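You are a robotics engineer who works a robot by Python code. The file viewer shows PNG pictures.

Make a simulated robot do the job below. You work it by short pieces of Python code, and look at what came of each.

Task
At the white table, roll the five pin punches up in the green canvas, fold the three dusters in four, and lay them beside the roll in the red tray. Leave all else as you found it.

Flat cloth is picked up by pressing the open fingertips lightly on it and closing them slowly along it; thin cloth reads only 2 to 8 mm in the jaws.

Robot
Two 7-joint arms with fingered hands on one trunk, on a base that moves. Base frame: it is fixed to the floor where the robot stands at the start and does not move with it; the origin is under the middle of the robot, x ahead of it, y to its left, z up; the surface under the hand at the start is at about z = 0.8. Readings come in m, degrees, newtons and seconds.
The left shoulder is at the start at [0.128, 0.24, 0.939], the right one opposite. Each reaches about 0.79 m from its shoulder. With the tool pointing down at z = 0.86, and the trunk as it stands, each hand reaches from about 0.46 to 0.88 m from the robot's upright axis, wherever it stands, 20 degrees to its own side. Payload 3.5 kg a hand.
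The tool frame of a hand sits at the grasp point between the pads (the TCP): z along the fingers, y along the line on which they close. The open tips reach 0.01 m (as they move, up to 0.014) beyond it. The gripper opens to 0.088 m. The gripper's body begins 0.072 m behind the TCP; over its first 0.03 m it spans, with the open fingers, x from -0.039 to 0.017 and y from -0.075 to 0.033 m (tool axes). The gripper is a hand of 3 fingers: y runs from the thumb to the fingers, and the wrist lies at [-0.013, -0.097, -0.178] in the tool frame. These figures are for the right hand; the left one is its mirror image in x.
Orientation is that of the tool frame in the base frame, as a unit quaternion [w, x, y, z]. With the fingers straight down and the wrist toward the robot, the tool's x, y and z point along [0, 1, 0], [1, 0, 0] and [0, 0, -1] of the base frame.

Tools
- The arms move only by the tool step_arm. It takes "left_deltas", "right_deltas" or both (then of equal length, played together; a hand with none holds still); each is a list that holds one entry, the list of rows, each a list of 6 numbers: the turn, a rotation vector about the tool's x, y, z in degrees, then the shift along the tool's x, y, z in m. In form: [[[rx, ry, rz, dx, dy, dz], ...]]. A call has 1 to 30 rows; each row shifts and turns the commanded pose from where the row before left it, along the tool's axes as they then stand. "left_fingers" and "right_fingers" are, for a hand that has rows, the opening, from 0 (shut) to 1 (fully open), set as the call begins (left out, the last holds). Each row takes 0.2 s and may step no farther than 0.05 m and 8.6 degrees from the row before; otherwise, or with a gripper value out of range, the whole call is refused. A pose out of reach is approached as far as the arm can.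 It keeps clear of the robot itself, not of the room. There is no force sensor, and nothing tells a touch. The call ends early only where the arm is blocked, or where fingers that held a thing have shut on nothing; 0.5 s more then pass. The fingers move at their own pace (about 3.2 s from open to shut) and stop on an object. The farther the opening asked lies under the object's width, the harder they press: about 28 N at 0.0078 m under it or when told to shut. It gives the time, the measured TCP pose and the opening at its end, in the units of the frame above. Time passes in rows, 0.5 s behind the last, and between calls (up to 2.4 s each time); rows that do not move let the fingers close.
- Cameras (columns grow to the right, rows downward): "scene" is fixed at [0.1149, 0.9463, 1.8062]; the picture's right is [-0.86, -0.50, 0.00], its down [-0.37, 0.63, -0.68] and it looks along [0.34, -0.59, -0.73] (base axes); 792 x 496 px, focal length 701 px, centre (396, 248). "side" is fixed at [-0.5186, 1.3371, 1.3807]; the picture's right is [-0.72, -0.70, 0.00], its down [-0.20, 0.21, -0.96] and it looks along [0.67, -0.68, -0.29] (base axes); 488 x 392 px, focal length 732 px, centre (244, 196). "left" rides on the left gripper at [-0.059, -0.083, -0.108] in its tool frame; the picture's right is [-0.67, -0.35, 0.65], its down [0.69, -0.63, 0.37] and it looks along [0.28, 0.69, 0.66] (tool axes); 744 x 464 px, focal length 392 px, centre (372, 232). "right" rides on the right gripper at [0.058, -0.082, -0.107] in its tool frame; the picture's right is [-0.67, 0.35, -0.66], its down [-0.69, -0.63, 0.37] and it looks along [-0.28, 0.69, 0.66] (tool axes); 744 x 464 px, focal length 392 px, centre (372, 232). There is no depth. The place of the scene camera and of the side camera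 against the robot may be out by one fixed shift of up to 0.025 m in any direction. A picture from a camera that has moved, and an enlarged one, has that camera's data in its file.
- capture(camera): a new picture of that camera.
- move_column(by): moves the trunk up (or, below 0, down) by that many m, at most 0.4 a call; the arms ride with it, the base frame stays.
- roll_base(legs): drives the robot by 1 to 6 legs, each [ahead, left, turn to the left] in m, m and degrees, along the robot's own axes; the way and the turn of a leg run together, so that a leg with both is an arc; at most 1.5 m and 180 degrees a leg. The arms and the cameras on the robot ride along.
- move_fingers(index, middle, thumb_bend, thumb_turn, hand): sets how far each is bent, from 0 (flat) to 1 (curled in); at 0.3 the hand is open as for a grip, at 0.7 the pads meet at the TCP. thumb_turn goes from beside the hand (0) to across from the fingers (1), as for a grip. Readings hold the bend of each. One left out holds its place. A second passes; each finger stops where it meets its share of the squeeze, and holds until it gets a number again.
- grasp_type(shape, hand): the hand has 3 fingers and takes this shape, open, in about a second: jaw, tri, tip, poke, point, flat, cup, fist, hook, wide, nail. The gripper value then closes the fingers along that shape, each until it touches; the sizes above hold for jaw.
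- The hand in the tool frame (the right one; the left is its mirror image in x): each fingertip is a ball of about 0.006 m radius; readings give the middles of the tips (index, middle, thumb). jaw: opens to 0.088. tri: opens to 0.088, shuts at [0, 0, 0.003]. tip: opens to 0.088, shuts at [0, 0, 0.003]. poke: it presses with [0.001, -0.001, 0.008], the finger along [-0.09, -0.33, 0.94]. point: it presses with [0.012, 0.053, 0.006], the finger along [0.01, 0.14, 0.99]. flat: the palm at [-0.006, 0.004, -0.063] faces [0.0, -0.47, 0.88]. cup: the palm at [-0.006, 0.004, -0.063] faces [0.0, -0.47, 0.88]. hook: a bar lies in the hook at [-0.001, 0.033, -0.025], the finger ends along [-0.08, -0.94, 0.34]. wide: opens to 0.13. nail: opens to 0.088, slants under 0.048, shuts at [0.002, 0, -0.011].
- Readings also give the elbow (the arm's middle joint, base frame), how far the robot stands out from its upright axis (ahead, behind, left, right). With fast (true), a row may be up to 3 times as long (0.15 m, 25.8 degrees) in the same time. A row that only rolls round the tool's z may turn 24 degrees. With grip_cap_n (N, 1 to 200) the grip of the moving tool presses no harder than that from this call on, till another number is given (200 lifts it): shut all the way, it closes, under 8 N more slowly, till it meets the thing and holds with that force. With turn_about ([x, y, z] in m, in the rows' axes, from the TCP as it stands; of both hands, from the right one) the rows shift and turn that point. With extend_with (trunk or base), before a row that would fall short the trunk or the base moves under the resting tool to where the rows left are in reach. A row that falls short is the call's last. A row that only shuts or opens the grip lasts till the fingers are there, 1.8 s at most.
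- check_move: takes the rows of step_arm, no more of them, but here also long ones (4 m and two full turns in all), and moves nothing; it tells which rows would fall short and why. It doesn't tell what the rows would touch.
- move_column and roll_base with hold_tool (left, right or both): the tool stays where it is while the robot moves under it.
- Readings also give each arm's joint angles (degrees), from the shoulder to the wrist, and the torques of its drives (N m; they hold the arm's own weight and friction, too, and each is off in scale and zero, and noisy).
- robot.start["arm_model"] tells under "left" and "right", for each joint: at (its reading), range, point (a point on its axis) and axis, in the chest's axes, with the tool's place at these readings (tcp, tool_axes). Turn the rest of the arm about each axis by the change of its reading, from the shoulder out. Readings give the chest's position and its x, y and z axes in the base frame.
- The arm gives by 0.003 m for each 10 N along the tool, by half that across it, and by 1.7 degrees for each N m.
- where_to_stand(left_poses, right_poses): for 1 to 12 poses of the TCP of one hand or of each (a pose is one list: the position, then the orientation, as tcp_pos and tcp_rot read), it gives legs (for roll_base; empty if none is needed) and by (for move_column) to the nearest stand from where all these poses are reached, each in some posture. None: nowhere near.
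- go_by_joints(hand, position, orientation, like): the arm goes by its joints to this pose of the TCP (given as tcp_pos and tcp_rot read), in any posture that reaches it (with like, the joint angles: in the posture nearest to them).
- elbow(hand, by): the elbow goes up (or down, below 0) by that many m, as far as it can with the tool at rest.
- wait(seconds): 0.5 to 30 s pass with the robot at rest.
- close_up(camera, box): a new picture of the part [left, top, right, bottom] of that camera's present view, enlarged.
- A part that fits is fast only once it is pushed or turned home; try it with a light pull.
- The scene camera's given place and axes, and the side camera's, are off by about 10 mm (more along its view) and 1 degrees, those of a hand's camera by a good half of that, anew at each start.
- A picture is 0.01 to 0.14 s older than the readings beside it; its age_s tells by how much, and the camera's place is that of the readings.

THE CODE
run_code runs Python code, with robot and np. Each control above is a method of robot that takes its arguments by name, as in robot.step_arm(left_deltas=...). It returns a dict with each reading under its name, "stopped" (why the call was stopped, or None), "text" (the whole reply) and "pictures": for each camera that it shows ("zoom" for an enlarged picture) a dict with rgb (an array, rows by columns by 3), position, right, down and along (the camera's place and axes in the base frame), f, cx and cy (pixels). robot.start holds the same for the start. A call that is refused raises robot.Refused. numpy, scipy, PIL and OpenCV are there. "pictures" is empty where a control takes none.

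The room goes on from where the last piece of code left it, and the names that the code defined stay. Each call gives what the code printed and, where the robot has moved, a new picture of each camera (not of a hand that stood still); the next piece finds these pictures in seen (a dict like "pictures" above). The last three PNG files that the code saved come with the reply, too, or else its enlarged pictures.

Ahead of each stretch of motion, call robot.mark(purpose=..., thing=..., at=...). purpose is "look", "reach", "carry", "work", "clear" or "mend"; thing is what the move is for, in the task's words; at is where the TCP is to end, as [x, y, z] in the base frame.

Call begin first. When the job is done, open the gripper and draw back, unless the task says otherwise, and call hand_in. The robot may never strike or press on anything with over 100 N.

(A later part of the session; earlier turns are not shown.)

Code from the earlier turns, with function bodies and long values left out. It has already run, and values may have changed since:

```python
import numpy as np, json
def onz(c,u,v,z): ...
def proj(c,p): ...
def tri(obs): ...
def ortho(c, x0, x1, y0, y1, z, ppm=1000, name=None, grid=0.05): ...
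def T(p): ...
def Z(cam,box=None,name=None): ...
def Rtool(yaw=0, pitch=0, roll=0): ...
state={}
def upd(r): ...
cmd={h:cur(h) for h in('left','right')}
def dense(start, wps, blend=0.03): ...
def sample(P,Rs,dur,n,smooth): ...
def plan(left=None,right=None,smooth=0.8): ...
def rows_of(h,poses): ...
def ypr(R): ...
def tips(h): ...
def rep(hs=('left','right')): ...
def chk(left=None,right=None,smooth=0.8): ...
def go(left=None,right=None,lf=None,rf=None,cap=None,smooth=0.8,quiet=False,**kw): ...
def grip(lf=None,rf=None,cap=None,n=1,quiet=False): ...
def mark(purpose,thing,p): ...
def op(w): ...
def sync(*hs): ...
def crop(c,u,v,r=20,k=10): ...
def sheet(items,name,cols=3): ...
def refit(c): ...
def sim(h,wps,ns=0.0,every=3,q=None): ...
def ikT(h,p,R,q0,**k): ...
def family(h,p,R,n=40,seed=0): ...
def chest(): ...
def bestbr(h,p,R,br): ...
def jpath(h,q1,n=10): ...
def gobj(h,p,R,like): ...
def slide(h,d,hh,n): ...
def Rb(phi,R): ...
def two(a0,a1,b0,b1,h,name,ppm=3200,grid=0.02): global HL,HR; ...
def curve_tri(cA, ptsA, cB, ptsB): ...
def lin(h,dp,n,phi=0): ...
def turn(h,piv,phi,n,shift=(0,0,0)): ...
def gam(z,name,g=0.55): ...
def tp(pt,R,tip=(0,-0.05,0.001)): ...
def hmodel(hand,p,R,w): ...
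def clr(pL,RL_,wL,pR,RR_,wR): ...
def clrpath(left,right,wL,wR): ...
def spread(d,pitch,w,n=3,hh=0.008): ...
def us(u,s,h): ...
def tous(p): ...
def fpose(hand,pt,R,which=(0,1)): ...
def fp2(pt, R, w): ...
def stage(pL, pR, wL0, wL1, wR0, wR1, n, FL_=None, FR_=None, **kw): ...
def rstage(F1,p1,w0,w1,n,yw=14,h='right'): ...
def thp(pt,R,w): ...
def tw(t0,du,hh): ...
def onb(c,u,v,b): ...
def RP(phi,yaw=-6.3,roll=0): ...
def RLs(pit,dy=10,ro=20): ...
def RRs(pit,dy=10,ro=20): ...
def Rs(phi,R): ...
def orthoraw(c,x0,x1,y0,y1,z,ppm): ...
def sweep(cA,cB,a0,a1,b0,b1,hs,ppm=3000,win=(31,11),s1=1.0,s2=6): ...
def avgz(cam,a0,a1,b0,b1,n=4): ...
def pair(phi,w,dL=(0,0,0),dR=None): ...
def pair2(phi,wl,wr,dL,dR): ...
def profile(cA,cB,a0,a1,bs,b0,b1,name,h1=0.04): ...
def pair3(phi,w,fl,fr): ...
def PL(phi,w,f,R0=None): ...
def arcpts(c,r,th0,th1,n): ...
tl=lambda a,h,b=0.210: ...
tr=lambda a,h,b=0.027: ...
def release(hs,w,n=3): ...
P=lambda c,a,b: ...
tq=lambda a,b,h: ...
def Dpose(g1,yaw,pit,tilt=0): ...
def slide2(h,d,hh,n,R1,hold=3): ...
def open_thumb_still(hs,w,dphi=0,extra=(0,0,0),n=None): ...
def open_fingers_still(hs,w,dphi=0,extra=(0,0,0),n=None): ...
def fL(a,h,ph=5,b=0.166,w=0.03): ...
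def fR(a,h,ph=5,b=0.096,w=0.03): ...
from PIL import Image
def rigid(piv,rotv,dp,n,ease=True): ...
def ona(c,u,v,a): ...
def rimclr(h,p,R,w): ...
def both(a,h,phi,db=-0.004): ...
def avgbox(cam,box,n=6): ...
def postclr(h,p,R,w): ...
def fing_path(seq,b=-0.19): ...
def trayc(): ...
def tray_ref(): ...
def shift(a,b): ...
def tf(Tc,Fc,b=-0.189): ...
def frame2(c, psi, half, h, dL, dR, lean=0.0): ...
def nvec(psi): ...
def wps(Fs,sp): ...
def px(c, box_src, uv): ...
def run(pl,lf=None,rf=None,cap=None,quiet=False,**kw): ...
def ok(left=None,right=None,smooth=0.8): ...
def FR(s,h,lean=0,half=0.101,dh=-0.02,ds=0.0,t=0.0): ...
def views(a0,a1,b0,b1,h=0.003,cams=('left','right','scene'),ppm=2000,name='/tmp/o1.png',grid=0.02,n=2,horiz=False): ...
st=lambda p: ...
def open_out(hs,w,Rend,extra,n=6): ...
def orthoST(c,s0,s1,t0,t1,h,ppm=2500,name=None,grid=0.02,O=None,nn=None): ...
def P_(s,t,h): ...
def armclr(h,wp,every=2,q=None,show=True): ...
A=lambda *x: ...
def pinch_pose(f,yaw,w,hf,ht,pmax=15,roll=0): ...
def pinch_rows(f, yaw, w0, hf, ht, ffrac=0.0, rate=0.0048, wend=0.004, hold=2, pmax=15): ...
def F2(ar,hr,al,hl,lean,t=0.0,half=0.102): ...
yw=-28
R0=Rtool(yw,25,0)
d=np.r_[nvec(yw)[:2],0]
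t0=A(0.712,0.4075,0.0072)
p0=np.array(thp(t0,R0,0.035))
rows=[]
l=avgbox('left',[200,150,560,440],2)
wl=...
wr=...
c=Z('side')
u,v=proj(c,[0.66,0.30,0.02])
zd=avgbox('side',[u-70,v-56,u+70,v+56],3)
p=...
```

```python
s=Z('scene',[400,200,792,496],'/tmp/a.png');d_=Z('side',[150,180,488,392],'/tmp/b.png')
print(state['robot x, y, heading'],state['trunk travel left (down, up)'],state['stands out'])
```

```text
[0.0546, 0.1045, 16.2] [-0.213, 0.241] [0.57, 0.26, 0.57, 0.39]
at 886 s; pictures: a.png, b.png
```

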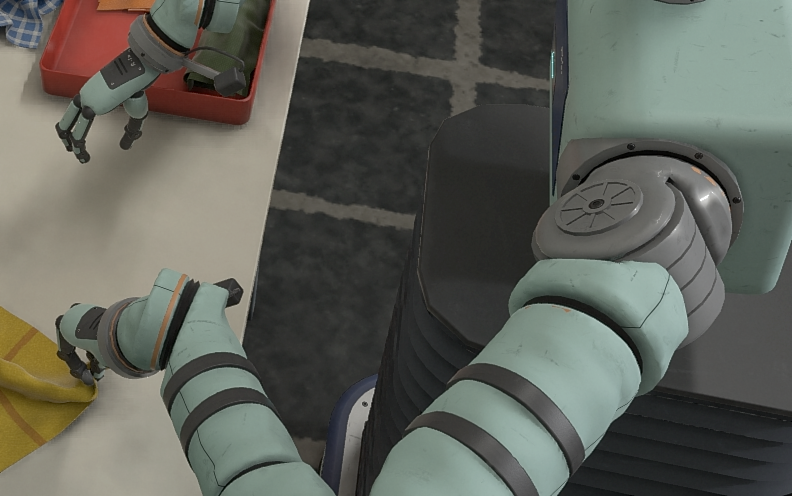

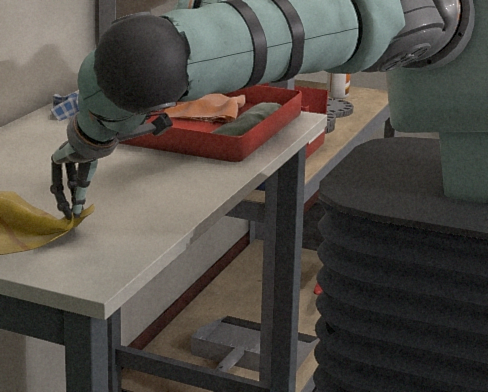

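```python
for hh in (-0.02,-0.06,-0.1): print(hh,np.round(onz(s,428,170,hh),3),np.round(onz(s,415,290,hh),3),np.round(onz(d_,322,187,hh),3))
for hh in (-0.5,-0.6,-0.7): print(hh,np.round(onz(s,335,410,hh),3),np.round(onz(s,322,470,hh),3))
print('leg',np.round(ona(d_,108,340,0.45),3),np.round(onb(d_,108,340,0.445),3))
print(T([0.0546,0.1045,0]))
```

```text
-0.02 [ 0.261 -0.043 -0.02 ] [ 0.263  0.123 -0.02 ] [ 0.338 -0.052 -0.02 ]
-0.06 [ 0.257 -0.078 -0.06 ] [ 0.259  0.094 -0.06 ] [ 0.37  -0.152 -0.06 ]
-0.1 [ 0.253 -0.114 -0.1  ] [ 0.254  0.066 -0.1  ] [ 0.401 -0.252 -0.1  ]
-0.5 [ 0.305  0.008 -0.5  ] [ 0.311  0.1   -0.5  ]
-0.6 [ 0.301 -0.049 -0.6  ] [ 0.307  0.05  -0.6  ]
-0.7 [ 0.296 -0.105 -0.7  ] [ 0.303 -0.    -0.7  ]
leg [ 0.45   0.42  -0.077] [ 0.436  0.445 -0.061]
[ 0.0816  0.0851 -0.8   ]
at 886 s; pictures: none, as the robot has not moved
```

```python
mark('reach','yellow duster (near right corner)',A(0.69,0.24,0.04))
r_=upd(robot.roll_base(legs=[[0.06,0.05,0]],hold_tool='left'));print(r_['stopped'],state['robot x, y, heading'],T(list(state['robot x, y, heading'][:2])+[0]))
sync('left','right');rep()
wr=[(A(0.678,0.205,0.065),Rtool(48,2,0),0.02),(A(0.690,0.238,0.04),Rtool(56,0,0),0.012)]
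ok(None,wr);print(clrpath(None,wr,0,0.036))
go(right=wr,rf=op(0.036))
o=views(0.62,0.80,0.18,0.36,0.003,cams=('scene','right','left'),ppm=3200,name='/tmp/a.png',horiz=True)
r=avgbox('right',[200,160,460,380],2);gam(r,'/tmp/b.png',0.7)
```

```text
None [0.0946, 0.1722, 16.3] [ 0.1389  0.139  -0.8   ]
left p [0.548  0.3241 0.041 ] ypr [-19.9  -0.2  -0. ] off [0. 0. 0.] w 0.0 el [0.38 0.63 0.31] q [ 63  76 -77 137  50 -69  92]
    tips [[0.5471, 0.318, 0.0378], [0.5519, 0.3333, 0.0359], [0.5484, 0.3267, 0.0375]] bend [0.71, 0.71, 0.32, 1.0]
right p [0.6582 0.1494 0.0893] ypr [35.3  5.7 -0.1] off [0. 0. 0.] w 0.0331 el [ 0.47 -0.19  0.19] q [ 62  32 -51 106  61 -85  64]
    tips [[0.6737, 0.1668, 0.0876], [0.6827, 0.1544, 0.0887], [0.6384, 0.1354, 0.0845]] bend [0.54, 0.54, 0.55, 1.0]
9 rows: every row is in reach
right fingertips at the last pose, as now bent (base frame): [[0.599, 0.445, 0.836], [0.613, 0.44, 0.837], [0.589, 0.399, 0.838]]
(np.float64(0.084), 7, 12)
right p [0.6908 0.239  0.0392] ypr [56.2 -0.   0. ] off [ 0.8  1.  -0.8] w 0.035 el [ 0.49 -0.09  0.21] q [ 71  15 -55  72  73 -69  26]
    tips [[0.7002, 0.2612, 0.035], [0.7127, 0.2535, 0.036], [0.6771, 0.2185, 0.0368]] bend [0.53, 0.54, 0.54, 1.0]
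at 891 s; pictures: scene, right, side, a.png, b.png
```

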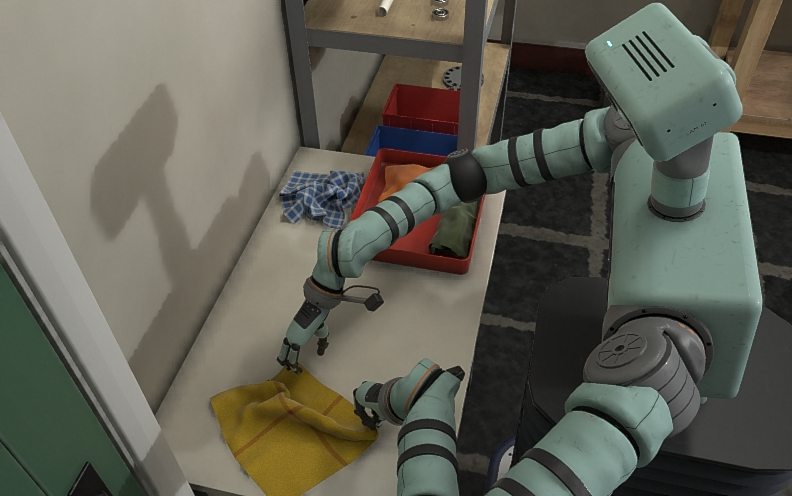

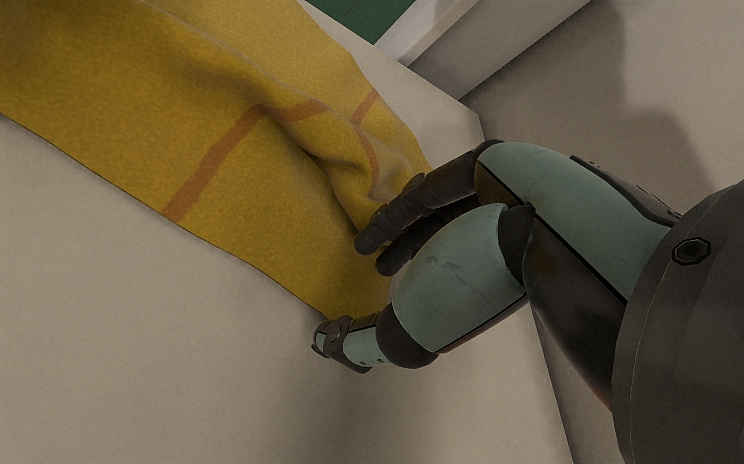

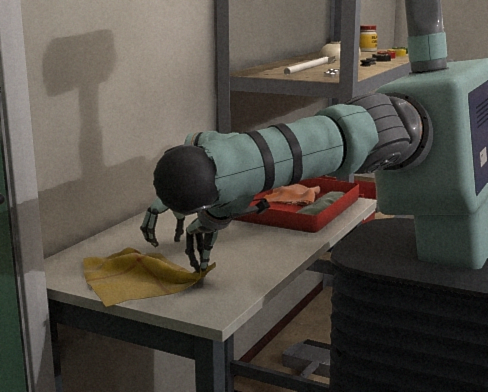

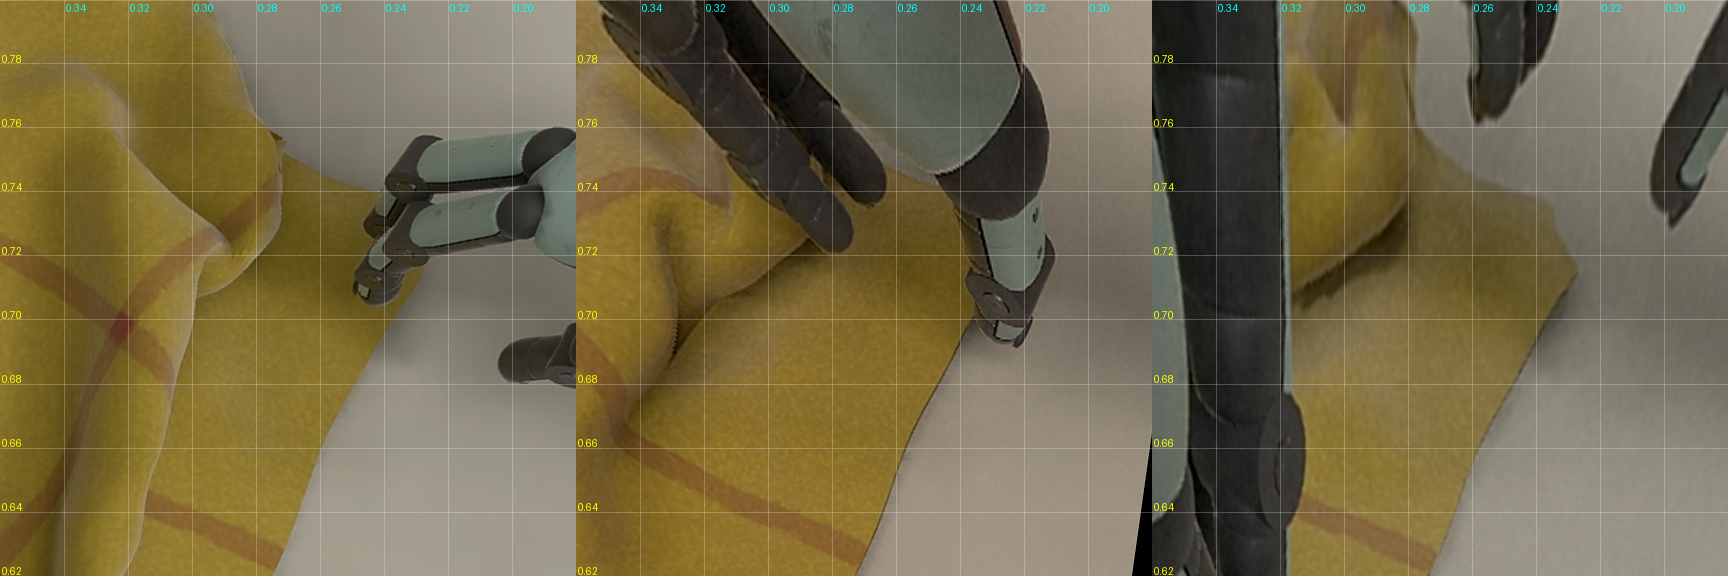

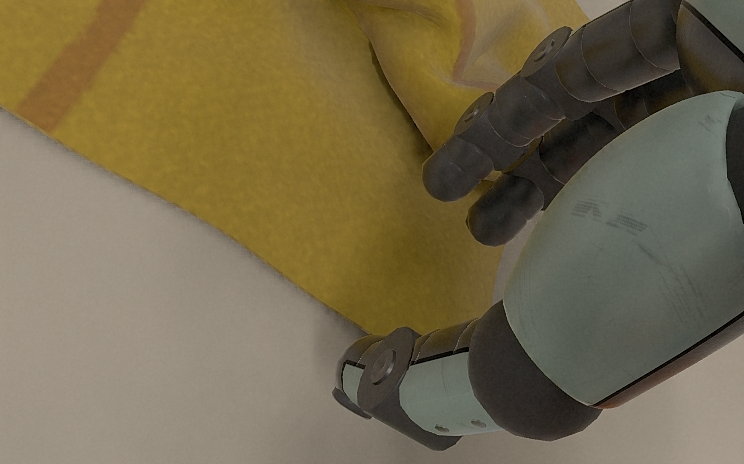

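```python
sync('right');RR=Rtool(60,-0.7,0);pR=A(0.7035,0.2395,0.0086)
mark('reach','yellow duster (near right corner)',pR)
go(right=[(pR+A(0,0,0.007),RR,0.008),(pR,RR,0.004)])
run({'right':slide2('right',0.0145,0.0086,6,RR)},rf=0,cap=7)
p=cmd['right'][0]+A(-0.003,-0.005,0.032)
mark('work','yellow duster (lift by two corners)',p)
try: go(right=[(p,RR,0.007)])
except RuntimeError as e: print(e)
r=avgbox('right',[200,160,460,380],2);gam(r,'/tmp/b.png',0.7)
c=Z('scene');u,v=proj(c,[0.70,0.26,0.03]);zs=avgbox('scene',[u-66,v-41,u+66,v+41],3);gam(zs,'/tmp/a.png',0.75)
```

```text
right p [0.7033 0.2395 0.0099] ypr [59.7 -0.6 -0.1] off [-0.2 -0.   1.3] w 0.0353 el [ 0.49 -0.08  0.2 ] q [ 70  12 -55  63  75 -64  14]
    tips [[0.7113, 0.2622, 0.0055], [0.7243, 0.2552, 0.0065], [0.6909, 0.2182, 0.0077]] bend [0.54, 0.54, 0.54, 1.0]
right p [0.7107 0.2513 0.0103] ypr [59.6 -0.7  0. ] off [-0.  -0.8  1.7] w 0.0 el [ 0.49 -0.06  0.21] q [ 72   9 -54  57  76 -63  11]
    tips [[0.7075, 0.2561, 0.0062], [0.7182, 0.2455, 0.0063], [0.7084, 0.2482, 0.0064]] bend [0.69, 0.72, 0.32, 1.0]
right p [0.7076 0.2463 0.0405] ypr [59.6 -0.7  0. ] off [-0.1 -0.8 -0.1] w 0.0 el [ 0.49 -0.07  0.22] q [ 73  12 -54  63  78 -68  16]
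    tips [[0.7048, 0.252, 0.0367], [0.7161, 0.2432, 0.0369], [0.7065, 0.244, 0.0378]] bend [0.69, 0.72, 0.7, 1.0]
at 898 s; pictures: scene, right, side, b.png, a.png
```

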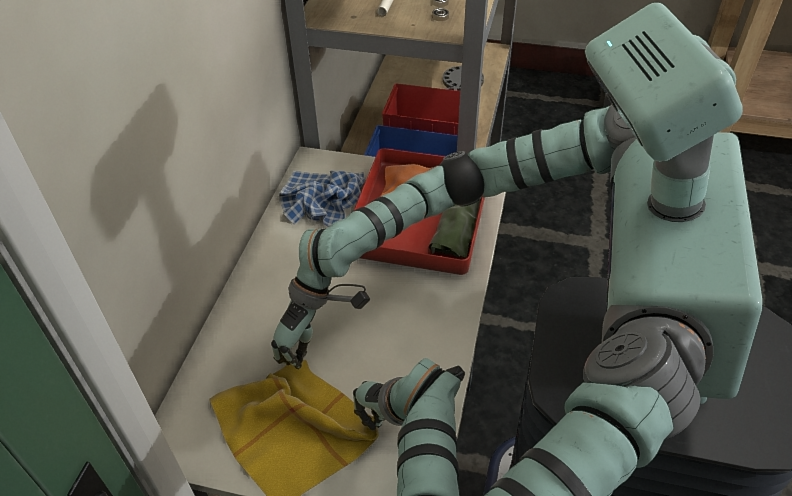

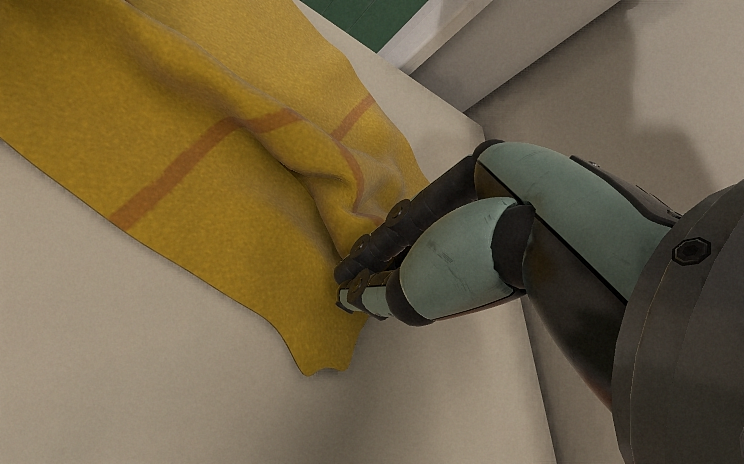

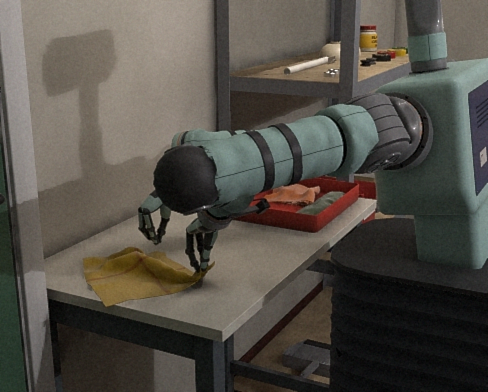

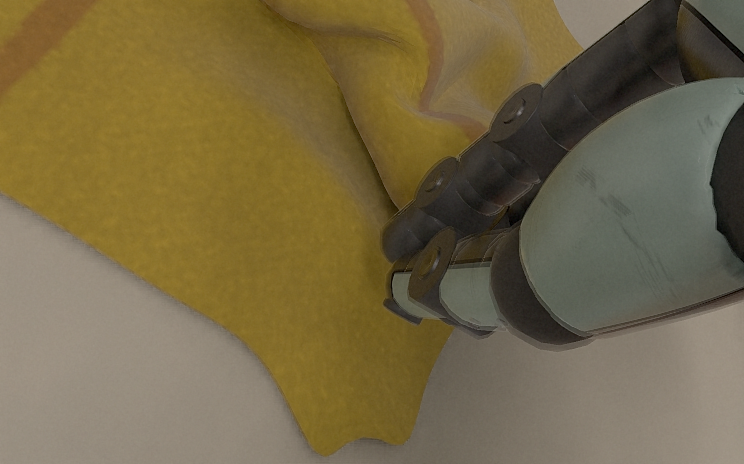

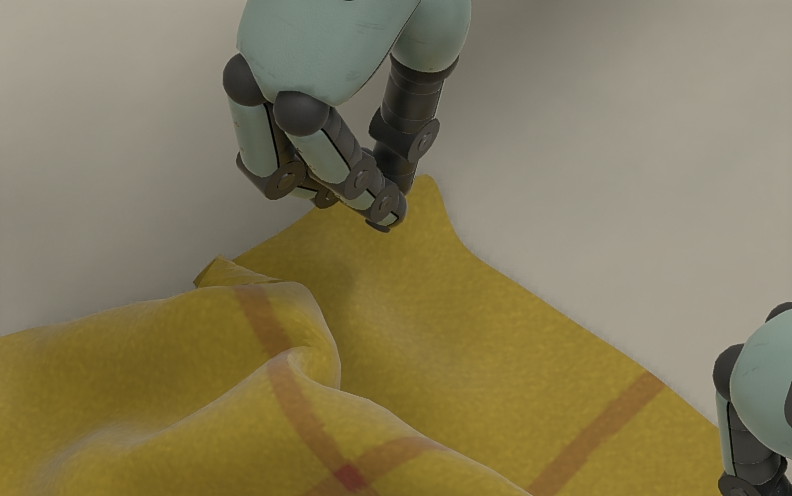

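```python
o=views(0.65,0.77,0.20,0.32,0.003,cams=('scene','right','left'),ppm=4800,name='/tmp/a.png',horiz=True,grid=0.01,n=3)
c=Z('side');u,v=proj(c,[0.71,0.25,0.01]);zd=avgbox('side',[u-41,v-33,u+41,v+33],5);gam(zd,'/tmp/b.png',0.65)
l=avgbox('left',[270,70,400,180],4);gam(l,'/tmp/c.png',0.7)
```

```text
at 898 s; pictures: a.png, b.png, c.png
```

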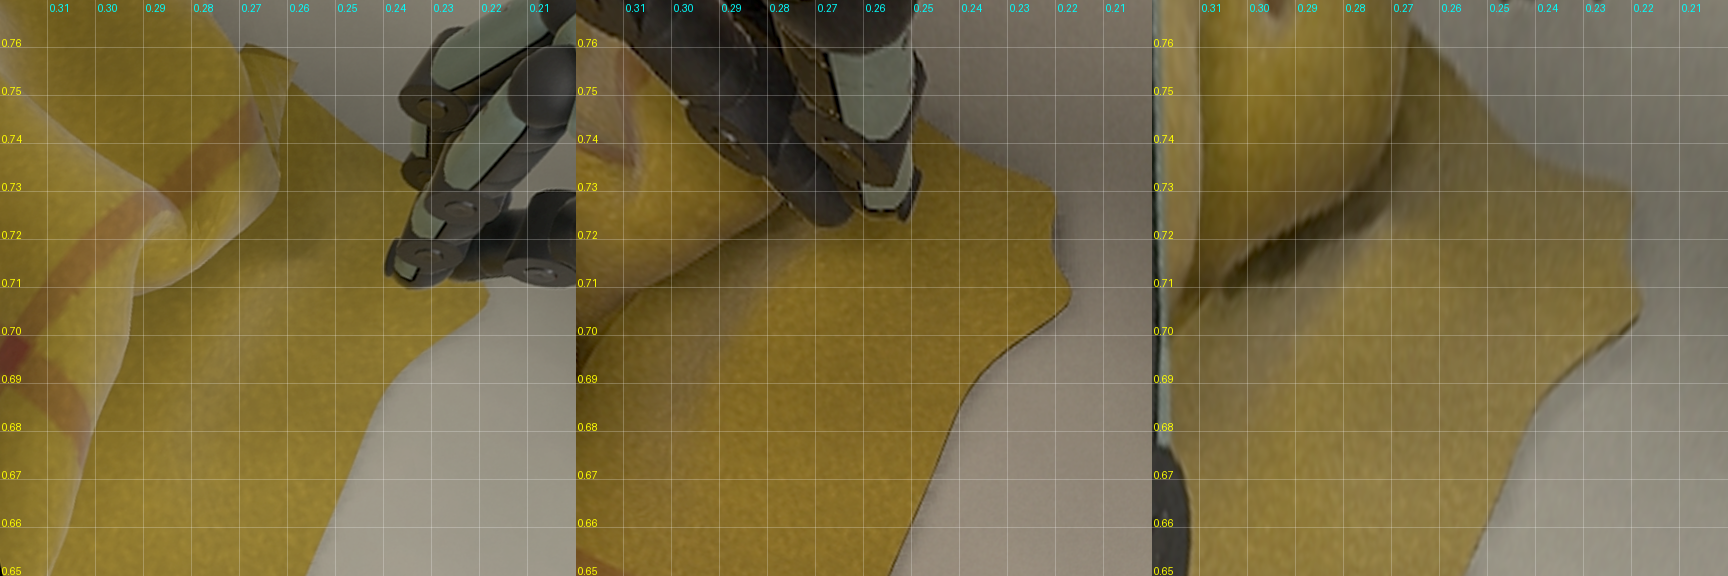

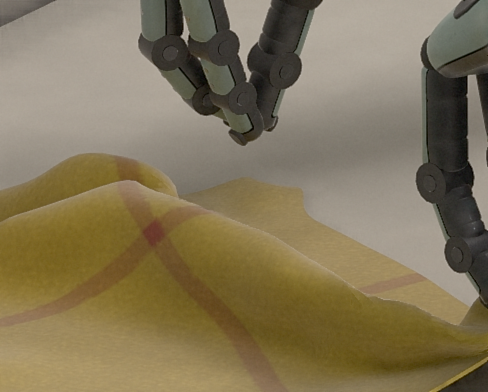

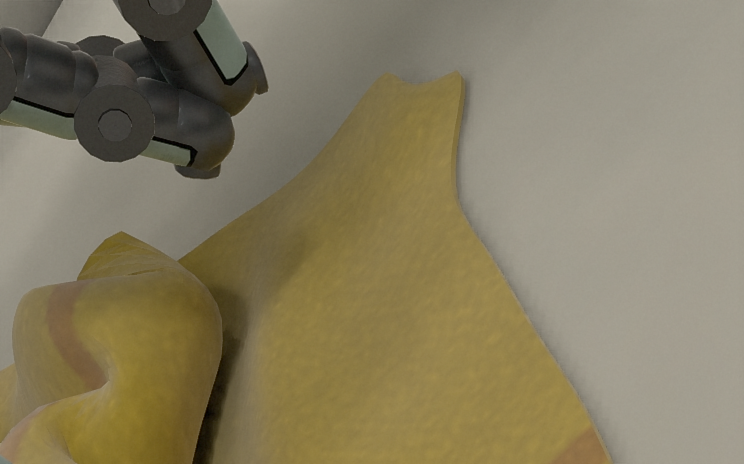

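```python
sync('right');yw=72;RR=Rtool(yw,0.6,0);d=np.r_[nvec(yw)[:2],0]
pR=A(0.7035,0.2305,0.0090)+d*0.0225
mark('mend','yellow duster (near right corner)',pR)
p=cmd['right'][0]
run({'right':plan(right=[(pR+A(0,0,0.016),RR,0.004)])['right']},rf=op(0.033),quiet=True)
go(right=[(pR,RR,0.004)])
run({'right':[(pR,RR)]*8},rf=0,cap=7)
p=cmd['right'][0]+A(-0.003,-0.005,0.032)
mark('work','yellow duster (lift by two corners)',p)
try: go(right=[(p,RR,0.007)])
except RuntimeError as e: print(e)
r=avgbox('right',[200,160,460,400],2);gam(r,'/tmp/b.png',0.7)
l=avgbox('left',[240,30,420,200],2);gam(l,'/tmp/c.png',0.7)
```

```text
right p [0.7112 0.2522 0.0097] ypr [72.   0.6  0.1] off [0.7 0.3 0.7] w 0.0327 el [ 0.49 -0.05  0.21] q [ 73   7 -50  50  87 -65 -10]
    tips [[0.7142, 0.2748, 0.0059], [0.7271, 0.2716, 0.007], [0.7043, 0.2306, 0.0073]] bend [0.55, 0.55, 0.54, 1.0]
right p [0.7111 0.252  0.0103] ypr [72.   0.5  0.1] off [0.7 0.1 1.3] w 0.0 el [ 0.49 -0.05  0.21] q [ 73   7 -50  50  87 -65 -10]
    tips [[0.705, 0.254, 0.0072], [0.7203, 0.2507, 0.0057], [0.7086, 0.2425, 0.0064]] bend [0.71, 0.71, 0.7, 1.0]
right p [0.7077 0.2472 0.0414] ypr [72.4  0.3  0.1] off [0.2 0.3 0.4] w 0.0 el [ 0.49 -0.06  0.22] q [ 74  11 -50  57  88 -69  -5]
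    tips [[0.7037, 0.2466, 0.0394], [0.7168, 0.2459, 0.0368], [0.7065, 0.2394, 0.0384]] bend [0.72, 0.71, 0.7, 1.0]
at 906 s; pictures: scene, right, side, b.png, c.png
```

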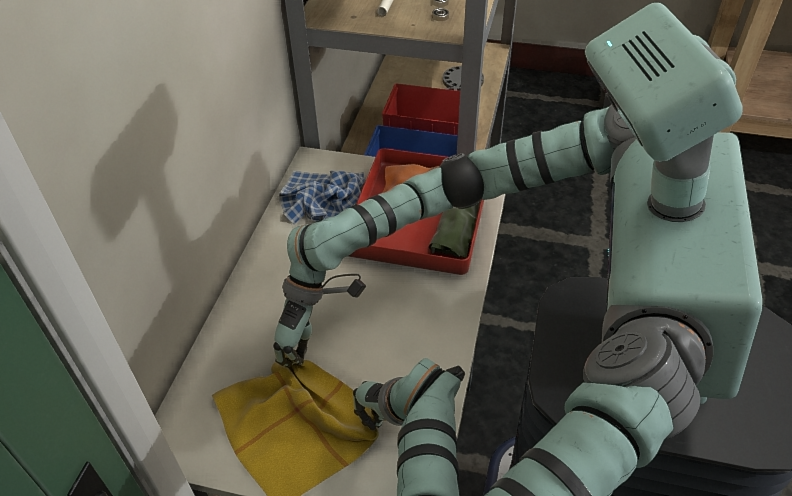

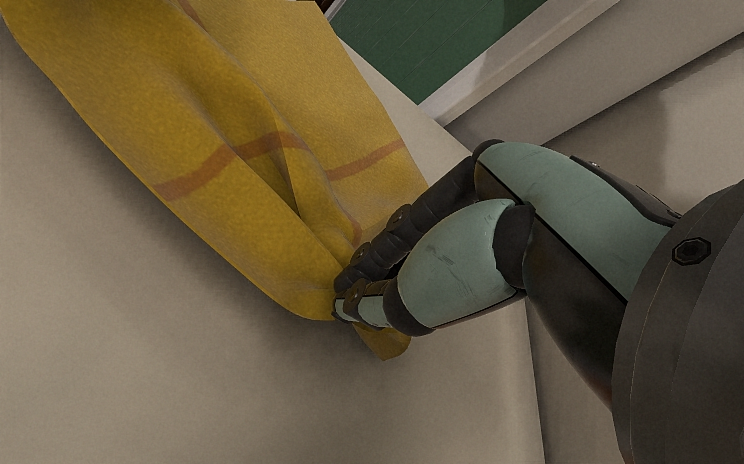

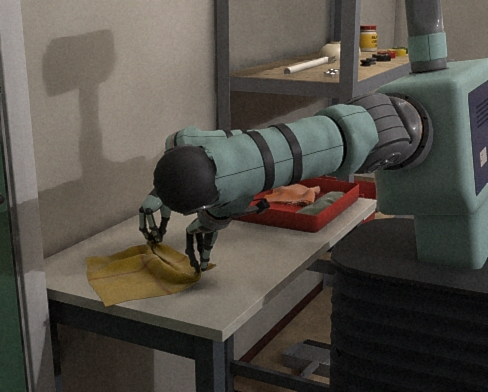

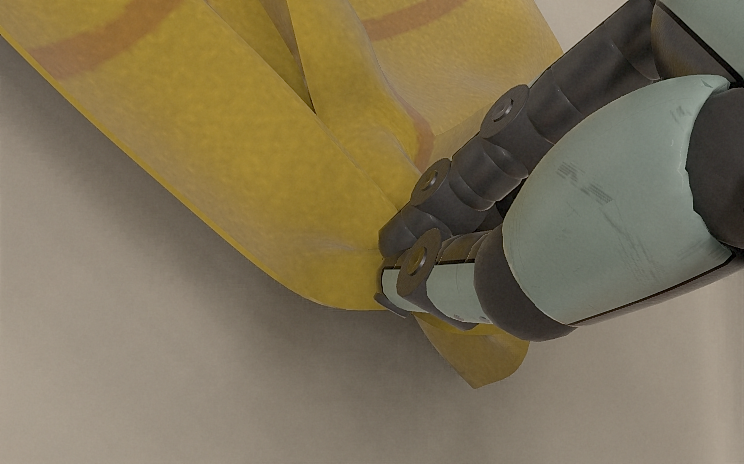

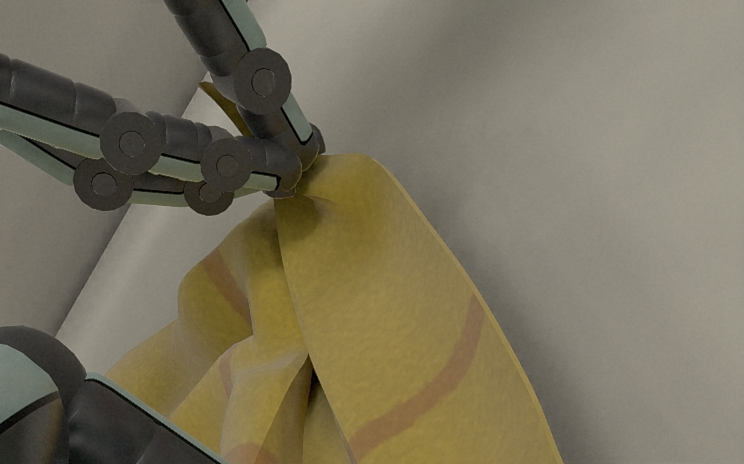

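```python
sync('left','right')
def FF(c,psi,half,h,yl,yr,dh=0.0):
    F=frame2(c,psi,half,h,yl-psi,yr-psi);p,R=F['left'];F['left']=(p+A(0,0,dh),R);return F
Fs=[FF((0.635,0.255),52,0.091,0.11,-24,60),FF((0.64,0.215),28,0.093,0.19,-34,38),FF((0.635,0.17),0,0.096,0.258,-45,12,0.004)]
wl,wr=wps(Fs,[0.016,0.018,0.016])
ok(wl,wr);print(clrpath(wl,wr,0,0));sim('left',wl,every=4);sim('right',wr,every=4)
mark('work','yellow duster (hang it open)',Fs[-1]['right'][0])
go(wl,wr)
c=Z('side');u,v=proj(c,[0.635,0.17,0.13]);zd=avgbox('side',[u-110,v-88,u+110,v+88],1);gam(zd,'/tmp/b.png',0.75)
```

```text
20 rows: every row is in reach
left fingertips at the last pose, as now bent (base frame): [[0.533, 0.427, 1.059], [0.541, 0.441, 1.057], [0.535, 0.435, 1.059]]
right fingertips at the last pose, as now bent (base frame): [[0.584, 0.25, 1.055], [0.593, 0.24, 1.053], [0.581, 0.243, 1.054]]
(np.float64(0.109), 7, 12)
0 [0.55 0.32 0.05] err 0.000 m 8 [ 63  76 -77 136  51 -68  91] el [0.38 0.63 0.31] wr [0.46 0.37 0.22]
4 [0.56 0.31 0.1 ] err 0.000 m 7 [ 73  78 -75 137  66 -68  84] el [0.39 0.63 0.35] wr [0.48 0.36 0.28]
8 [0.59 0.3  0.17] err 0.000 m 12 [ 83  79 -72 132  84 -65  68] el [0.39 0.62 0.38] wr [0.51 0.36 0.34]
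12 [0.61 0.28 0.22] err 0.000 m 22 [ 91  76 -69 122 101 -67  51] el [0.41 0.6  0.4 ] wr [0.55 0.35 0.4 ]
16 [0.64 0.27 0.26] err 0.000 m 31 [ 95  72 -67 113 112 -70  41] el [0.42 0.58 0.41] wr [0.58 0.34 0.44]
0 [0.71 0.24 0.05] err 0.000 m 34 [ 74  11 -50  57  88 -70  -4] el [ 0.49 -0.06  0.22] wr [0.69 0.15 0.22]
4 [0.71 0.21 0.09] err 0.000 m 43 [ 75  20 -50  71  87 -75  15] el [ 0.5  -0.11  0.23] wr [0.67 0.12 0.27]
8 [0.7  0.17 0.14] err 0.000 m 52 [ 76  29 -50  87  85 -83  39] el [ 0.5  -0.15  0.26] wr [0.65 0.09 0.32]
12 [0.68 0.13 0.2 ] err 0.000 m 45 [ 80  38 -50  99  88 -93  64] el [ 0.5  -0.19  0.29] wr [0.61 0.06 0.37]
16 [0.65 0.09 0.24] err 0.000 m 34 [  86   46  -53  110   94 -105   90] el [ 0.5  -0.22  0.34] wr [0.57 0.05 0.42]
19 [0.64 0.07 0.26] err 0.000 m 29 [  90   51  -55  115  101 -111  104] el [ 0.49 -0.23  0.37] wr [0.55 0.04 0.44]
left p [0.6342 0.2653 0.2619] ypr [-45.   -0.5  -0.1] off [-0.8 -0.7 -0.1] w 0.0 el [0.42 0.59 0.41] q [ 94  72 -65 114 111 -72  42]
    tips [[0.63, 0.2614, 0.2586], [0.6429, 0.271, 0.2565], [0.6357, 0.2675, 0.2584]] bend [0.71, 0.7, 0.32, 1.0]
right p [0.6343 0.0741 0.2574] ypr [12.  -0.5  0.1] off [-0.7  0.1 -0.6] w 0.0 el [ 0.49 -0.23  0.37] q [  92   52  -57  116  100 -109  105]
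    tips [[0.6317, 0.0772, 0.2554], [0.638, 0.0659, 0.2532], [0.6269, 0.0712, 0.2545]] bend [0.72, 0.71, 0.7, 1.0]
at 911 s; pictures: scene, right, left, side, b.png
```

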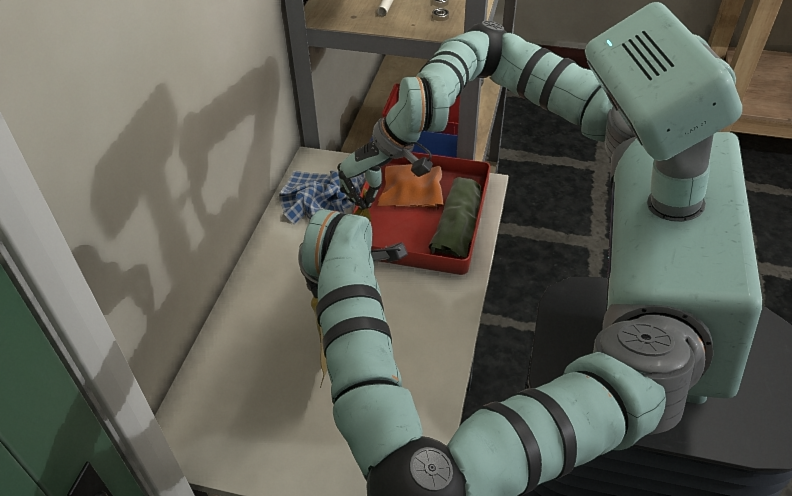

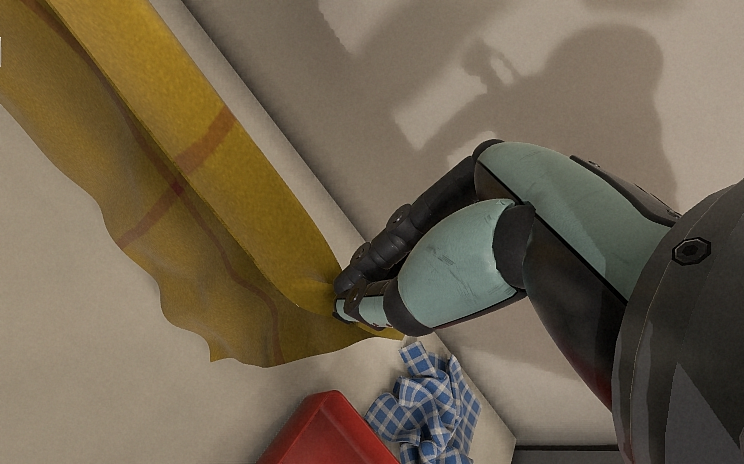

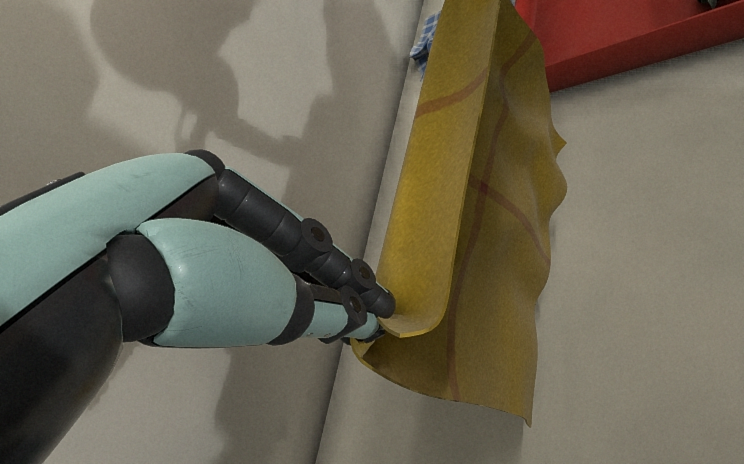

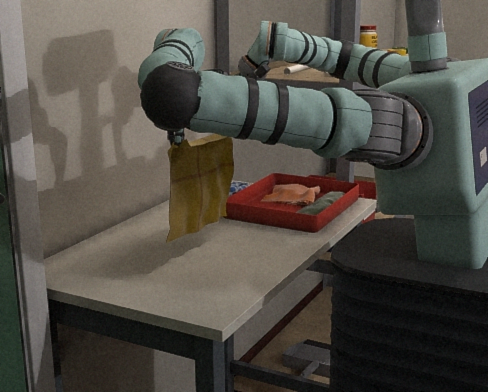

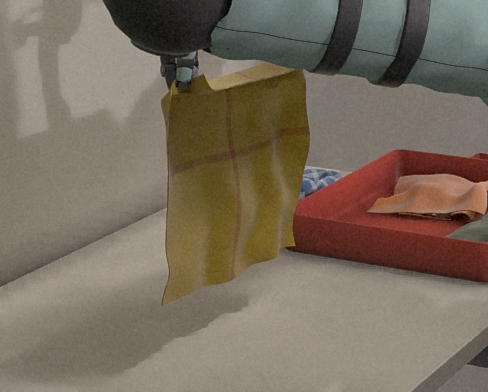

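```python
l=Z('left');r=Z('right')
c=Z('side');u,v=proj(c,[0.635,0.17,0.14]);zd=avgbox('side',[u-85,v-68,u+85,v+68],2);gam(zd,'/tmp/b.png',0.7)
Image.fromarray((255*(np.vstack([l['rgb'],r['rgb']])/255.)**0.75).astype('u1')).save('/tmp/a.png')
```

```text
at 912 s; pictures: b.png, a.png
```

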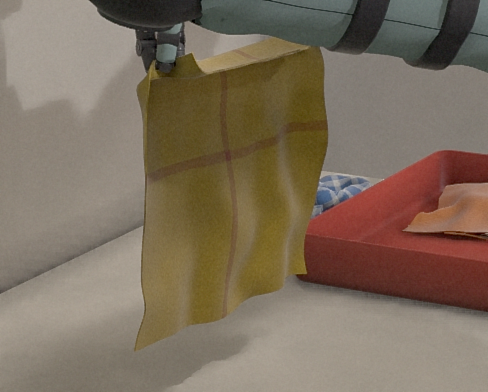

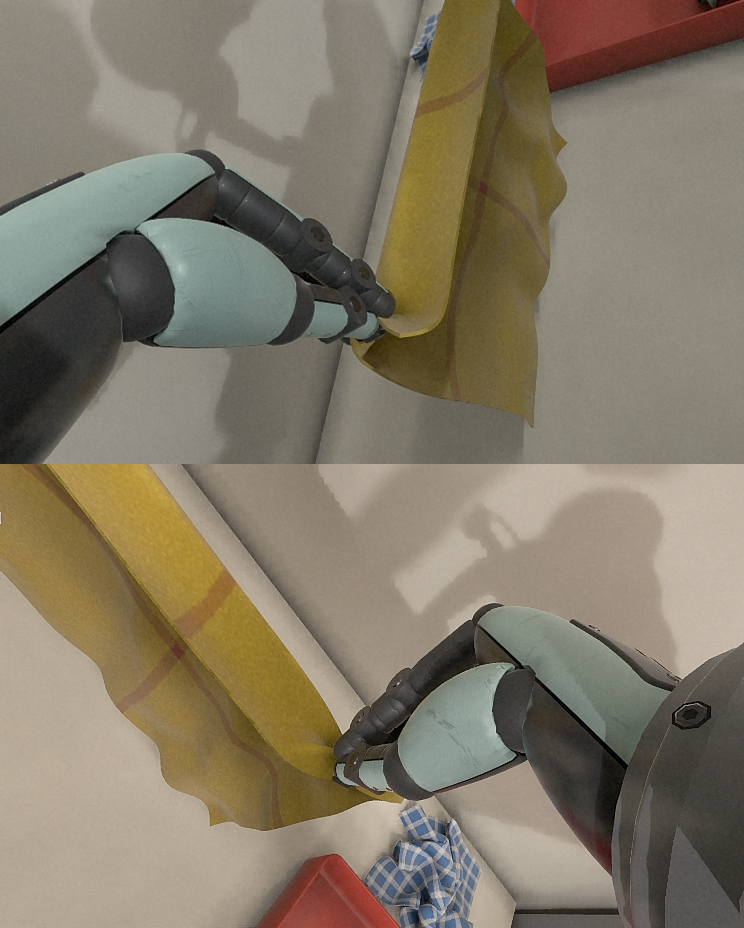

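```python
pts={}
for nm,o in (('BL',[(l,531,428),(zd,135,350)]),('BR',[(r,210,362),(l,566,143),(zd,305,274)]),('cross',[(l,483,188),(r,179,187),(zd,228,155)]),('stripe bottom',[(r,120,245),(l,547,257),(zd,224,319)]),('stripe L',[(l,457,400),(zd,146,177)]),('stripe R',[(r,280,364),(zd,327,125)]),('top mid',[(l,487,74),(r,180,167)]),('top L tip',[(l,405,336),(zd,191,55)])):
    p,res=tri(o);pts[nm]=p;print(nm,np.round(p,4),res)
print('width',np.linalg.norm(pts['BL']-pts['BR']),'cross-bottom',np.linalg.norm(pts['cross']-pts['stripe bottom']))
```

```text
BL [0.6449 0.3018 0.0635] [0.0001 0.0001]
BR [0.6455 0.0624 0.0465] [0.0006 0.001  0.0009]
cross [0.6507 0.1652 0.1674] [0.0014 0.001  0.0006]
stripe bottom [0.652  0.1735 0.0453] [0.002  0.0028 0.0014]
stripe L [0.637  0.2905 0.1843] [0.0012 0.0012]
stripe R [0.6312 0.0518 0.1667] [0.0002 0.0002]
top mid [0.6126 0.1517 0.243 ] [0.0009 0.0009]
top L tip [0.6109 0.2713 0.2668] [0.0009 0.0009]
width 0.2400531055368629 cross-bottom 0.12238324542295533
at 912 s; pictures: none, as the robot has not moved
```

```python
sync('left','right')
E0=np.array([0.597,0.170]);dL,dR=-45,12;HF=0.096
Fs=[FR(0.012,0.228,0,HF,-0.009),FR(0.020,0.211,0,HF,-0.010),FR(0.046,0.197,0,HF,-0.010),FR(0.08,0.169,0,HF,-0.010),FR(0.118,0.131,0,HF,-0.010),FR(0.146,0.099,0,HF,-0.010)]
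wl,wr=wps(Fs,[0.008,0.007,0.010,0.013,0.013,0.012])
ok(wl,wr)
mark('work','yellow duster (first fold)',Fs[-1]['right'][0])
go(wl,wr)
l=Z('left');r=Z('right')
c=Z('side');u,v=proj(c,[0.68,0.17,0.04]);zd=avgbox('side',[u-75,v-60,u+75,v+60],2);gam(zd,'/tmp/b.png',0.75)
zs=avgz('scene',0.56,0.80,0.0,0.33,2);ortho(dict(zs,rgb=np.clip(zs['rgb'],0,255).astype('u1')),0.56,0.80,0.0,0.34,0.002,2400,'/tmp/a.png',0.02);
```

```text
25 rows: every row is in reach
left fingertips at the last pose, as now bent (base frame): [[0.637, 0.459, 0.887], [0.646, 0.472, 0.885], [0.64, 0.467, 0.887]]
right fingertips at the last pose, as now bent (base frame): [[0.688, 0.28, 0.897], [0.698, 0.271, 0.895], [0.686, 0.273, 0.896]]
left p [0.7436 0.2678 0.0895] ypr [-45.   -0.9   0.1] off [0.6 1.8 0.5] w 0.0 el [0.47 0.53 0.31] q [ 78  53 -70  86  96 -55  19]
    tips [[0.7394, 0.2639, 0.0862], [0.7524, 0.2735, 0.0841], [0.7451, 0.27, 0.086]] bend [0.71, 0.7, 0.32, 1.0]
right p [0.7425 0.0732 0.0989] ypr [12.  -0.7  0.1] off [-0.5 -0.8 -0.1] w 0.0 el [ 0.49 -0.2   0.26] q [ 75  39 -60  90  71 -86  79]
    tips [[0.74, 0.0763, 0.0969], [0.7462, 0.065, 0.0947], [0.7351, 0.0703, 0.096]] bend [0.72, 0.71, 0.7, 1.0]
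at 918 s; pictures: scene, right, left, side, b.png, a.png
```

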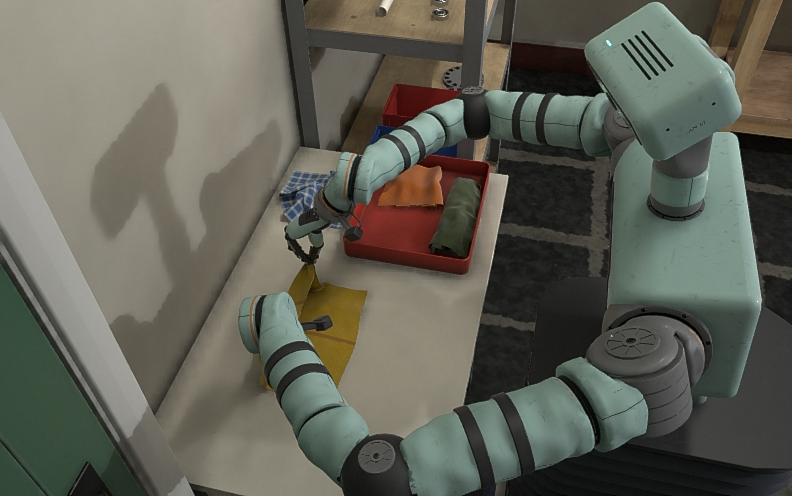

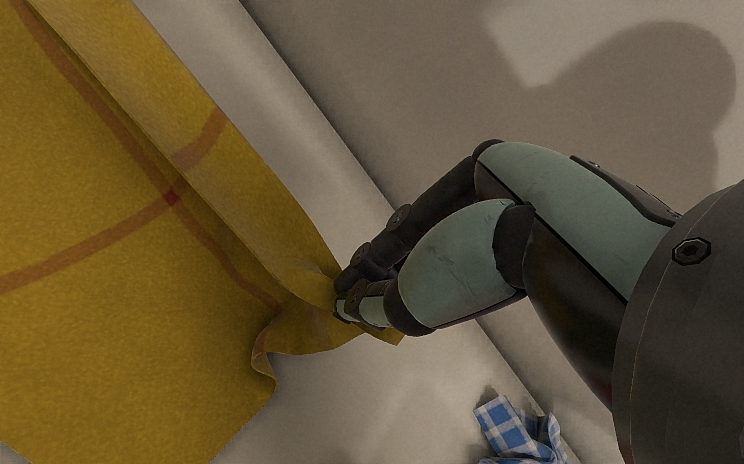

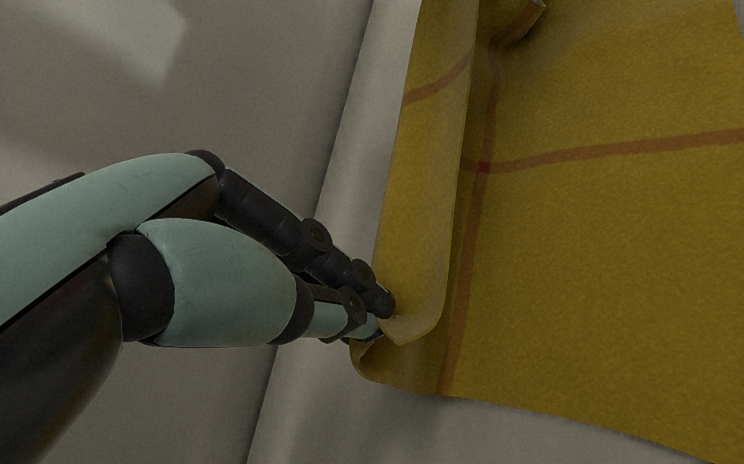

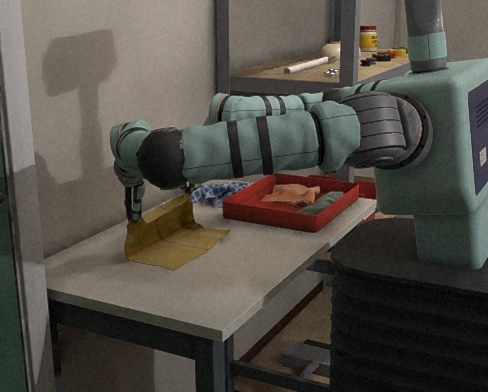

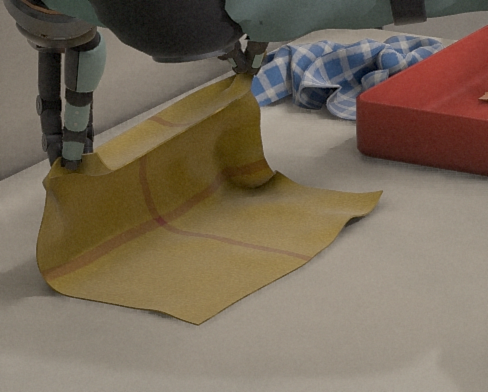

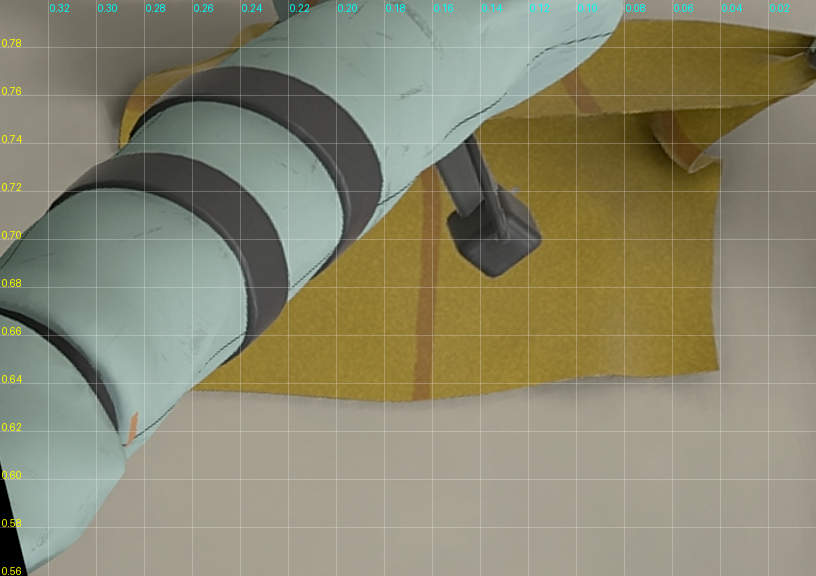

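```python
print('BL',onz(zd,198,324,0.002),'BR',onz(zd,382,192,0.004))
Fs=[FR(0.180,0.085,0,HF+0.001,-0.010),FR(0.207,0.066,0,HF+0.002,-0.009)]
wl,wr=wps(Fs,[0.011,0.009])
ok(wl,wr)
mark('work','yellow duster (first fold)',Fs[-1]['right'][0])
go(wl,wr)
c=Z('side');u,v=proj(c,[0.71,0.17,0.03]);zd=avgbox('side',[u-75,v-60,u+75,v+60],2);gam(zd,'/tmp/b.png',0.75)
zs=avgz('scene',0.58,0.82,0.0,0.33,2);ortho(dict(zs,rgb=np.clip(zs['rgb'],0,255).astype('u1')),0.58,0.82,0.0,0.34,0.002,2400,'/tmp/a.png',0.02);
```

```text
BL [0.6385 0.2912 0.002 ] BR [0.6527 0.0329 0.004 ]
9 rows: every row is in reach
left fingertips at the last pose, as now bent (base frame): [[0.695, 0.479, 0.855], [0.704, 0.492, 0.853], [0.698, 0.486, 0.855]]
right fingertips at the last pose, as now bent (base frame): [[0.748, 0.295, 0.864], [0.757, 0.286, 0.862], [0.745, 0.288, 0.863]]
left p [0.8049 0.2698 0.0576] ypr [-45.   -0.9   0.1] off [0.9 1.8 0.6] w 0.0 el [0.49 0.48 0.28] q [ 78  41 -66  61 103 -56   1]
    tips [[0.8007, 0.266, 0.0543], [0.8137, 0.2756, 0.0522], [0.8064, 0.2721, 0.0541]] bend [0.71, 0.7, 0.32, 1.0]
right p [0.8032 0.0719 0.0656] ypr [12.  -0.7  0.1] off [-0.8 -0.1 -0.4] w 0.0 el [ 0.5  -0.16  0.25] q [ 76  31 -59  69  67 -73  64]
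    tips [[0.8007, 0.075, 0.0636], [0.807, 0.0637, 0.0614], [0.7958, 0.069, 0.0627]] bend [0.72, 0.71, 0.7, 1.0]
at 920 s; pictures: scene, right, left, side, b.png, a.png
```

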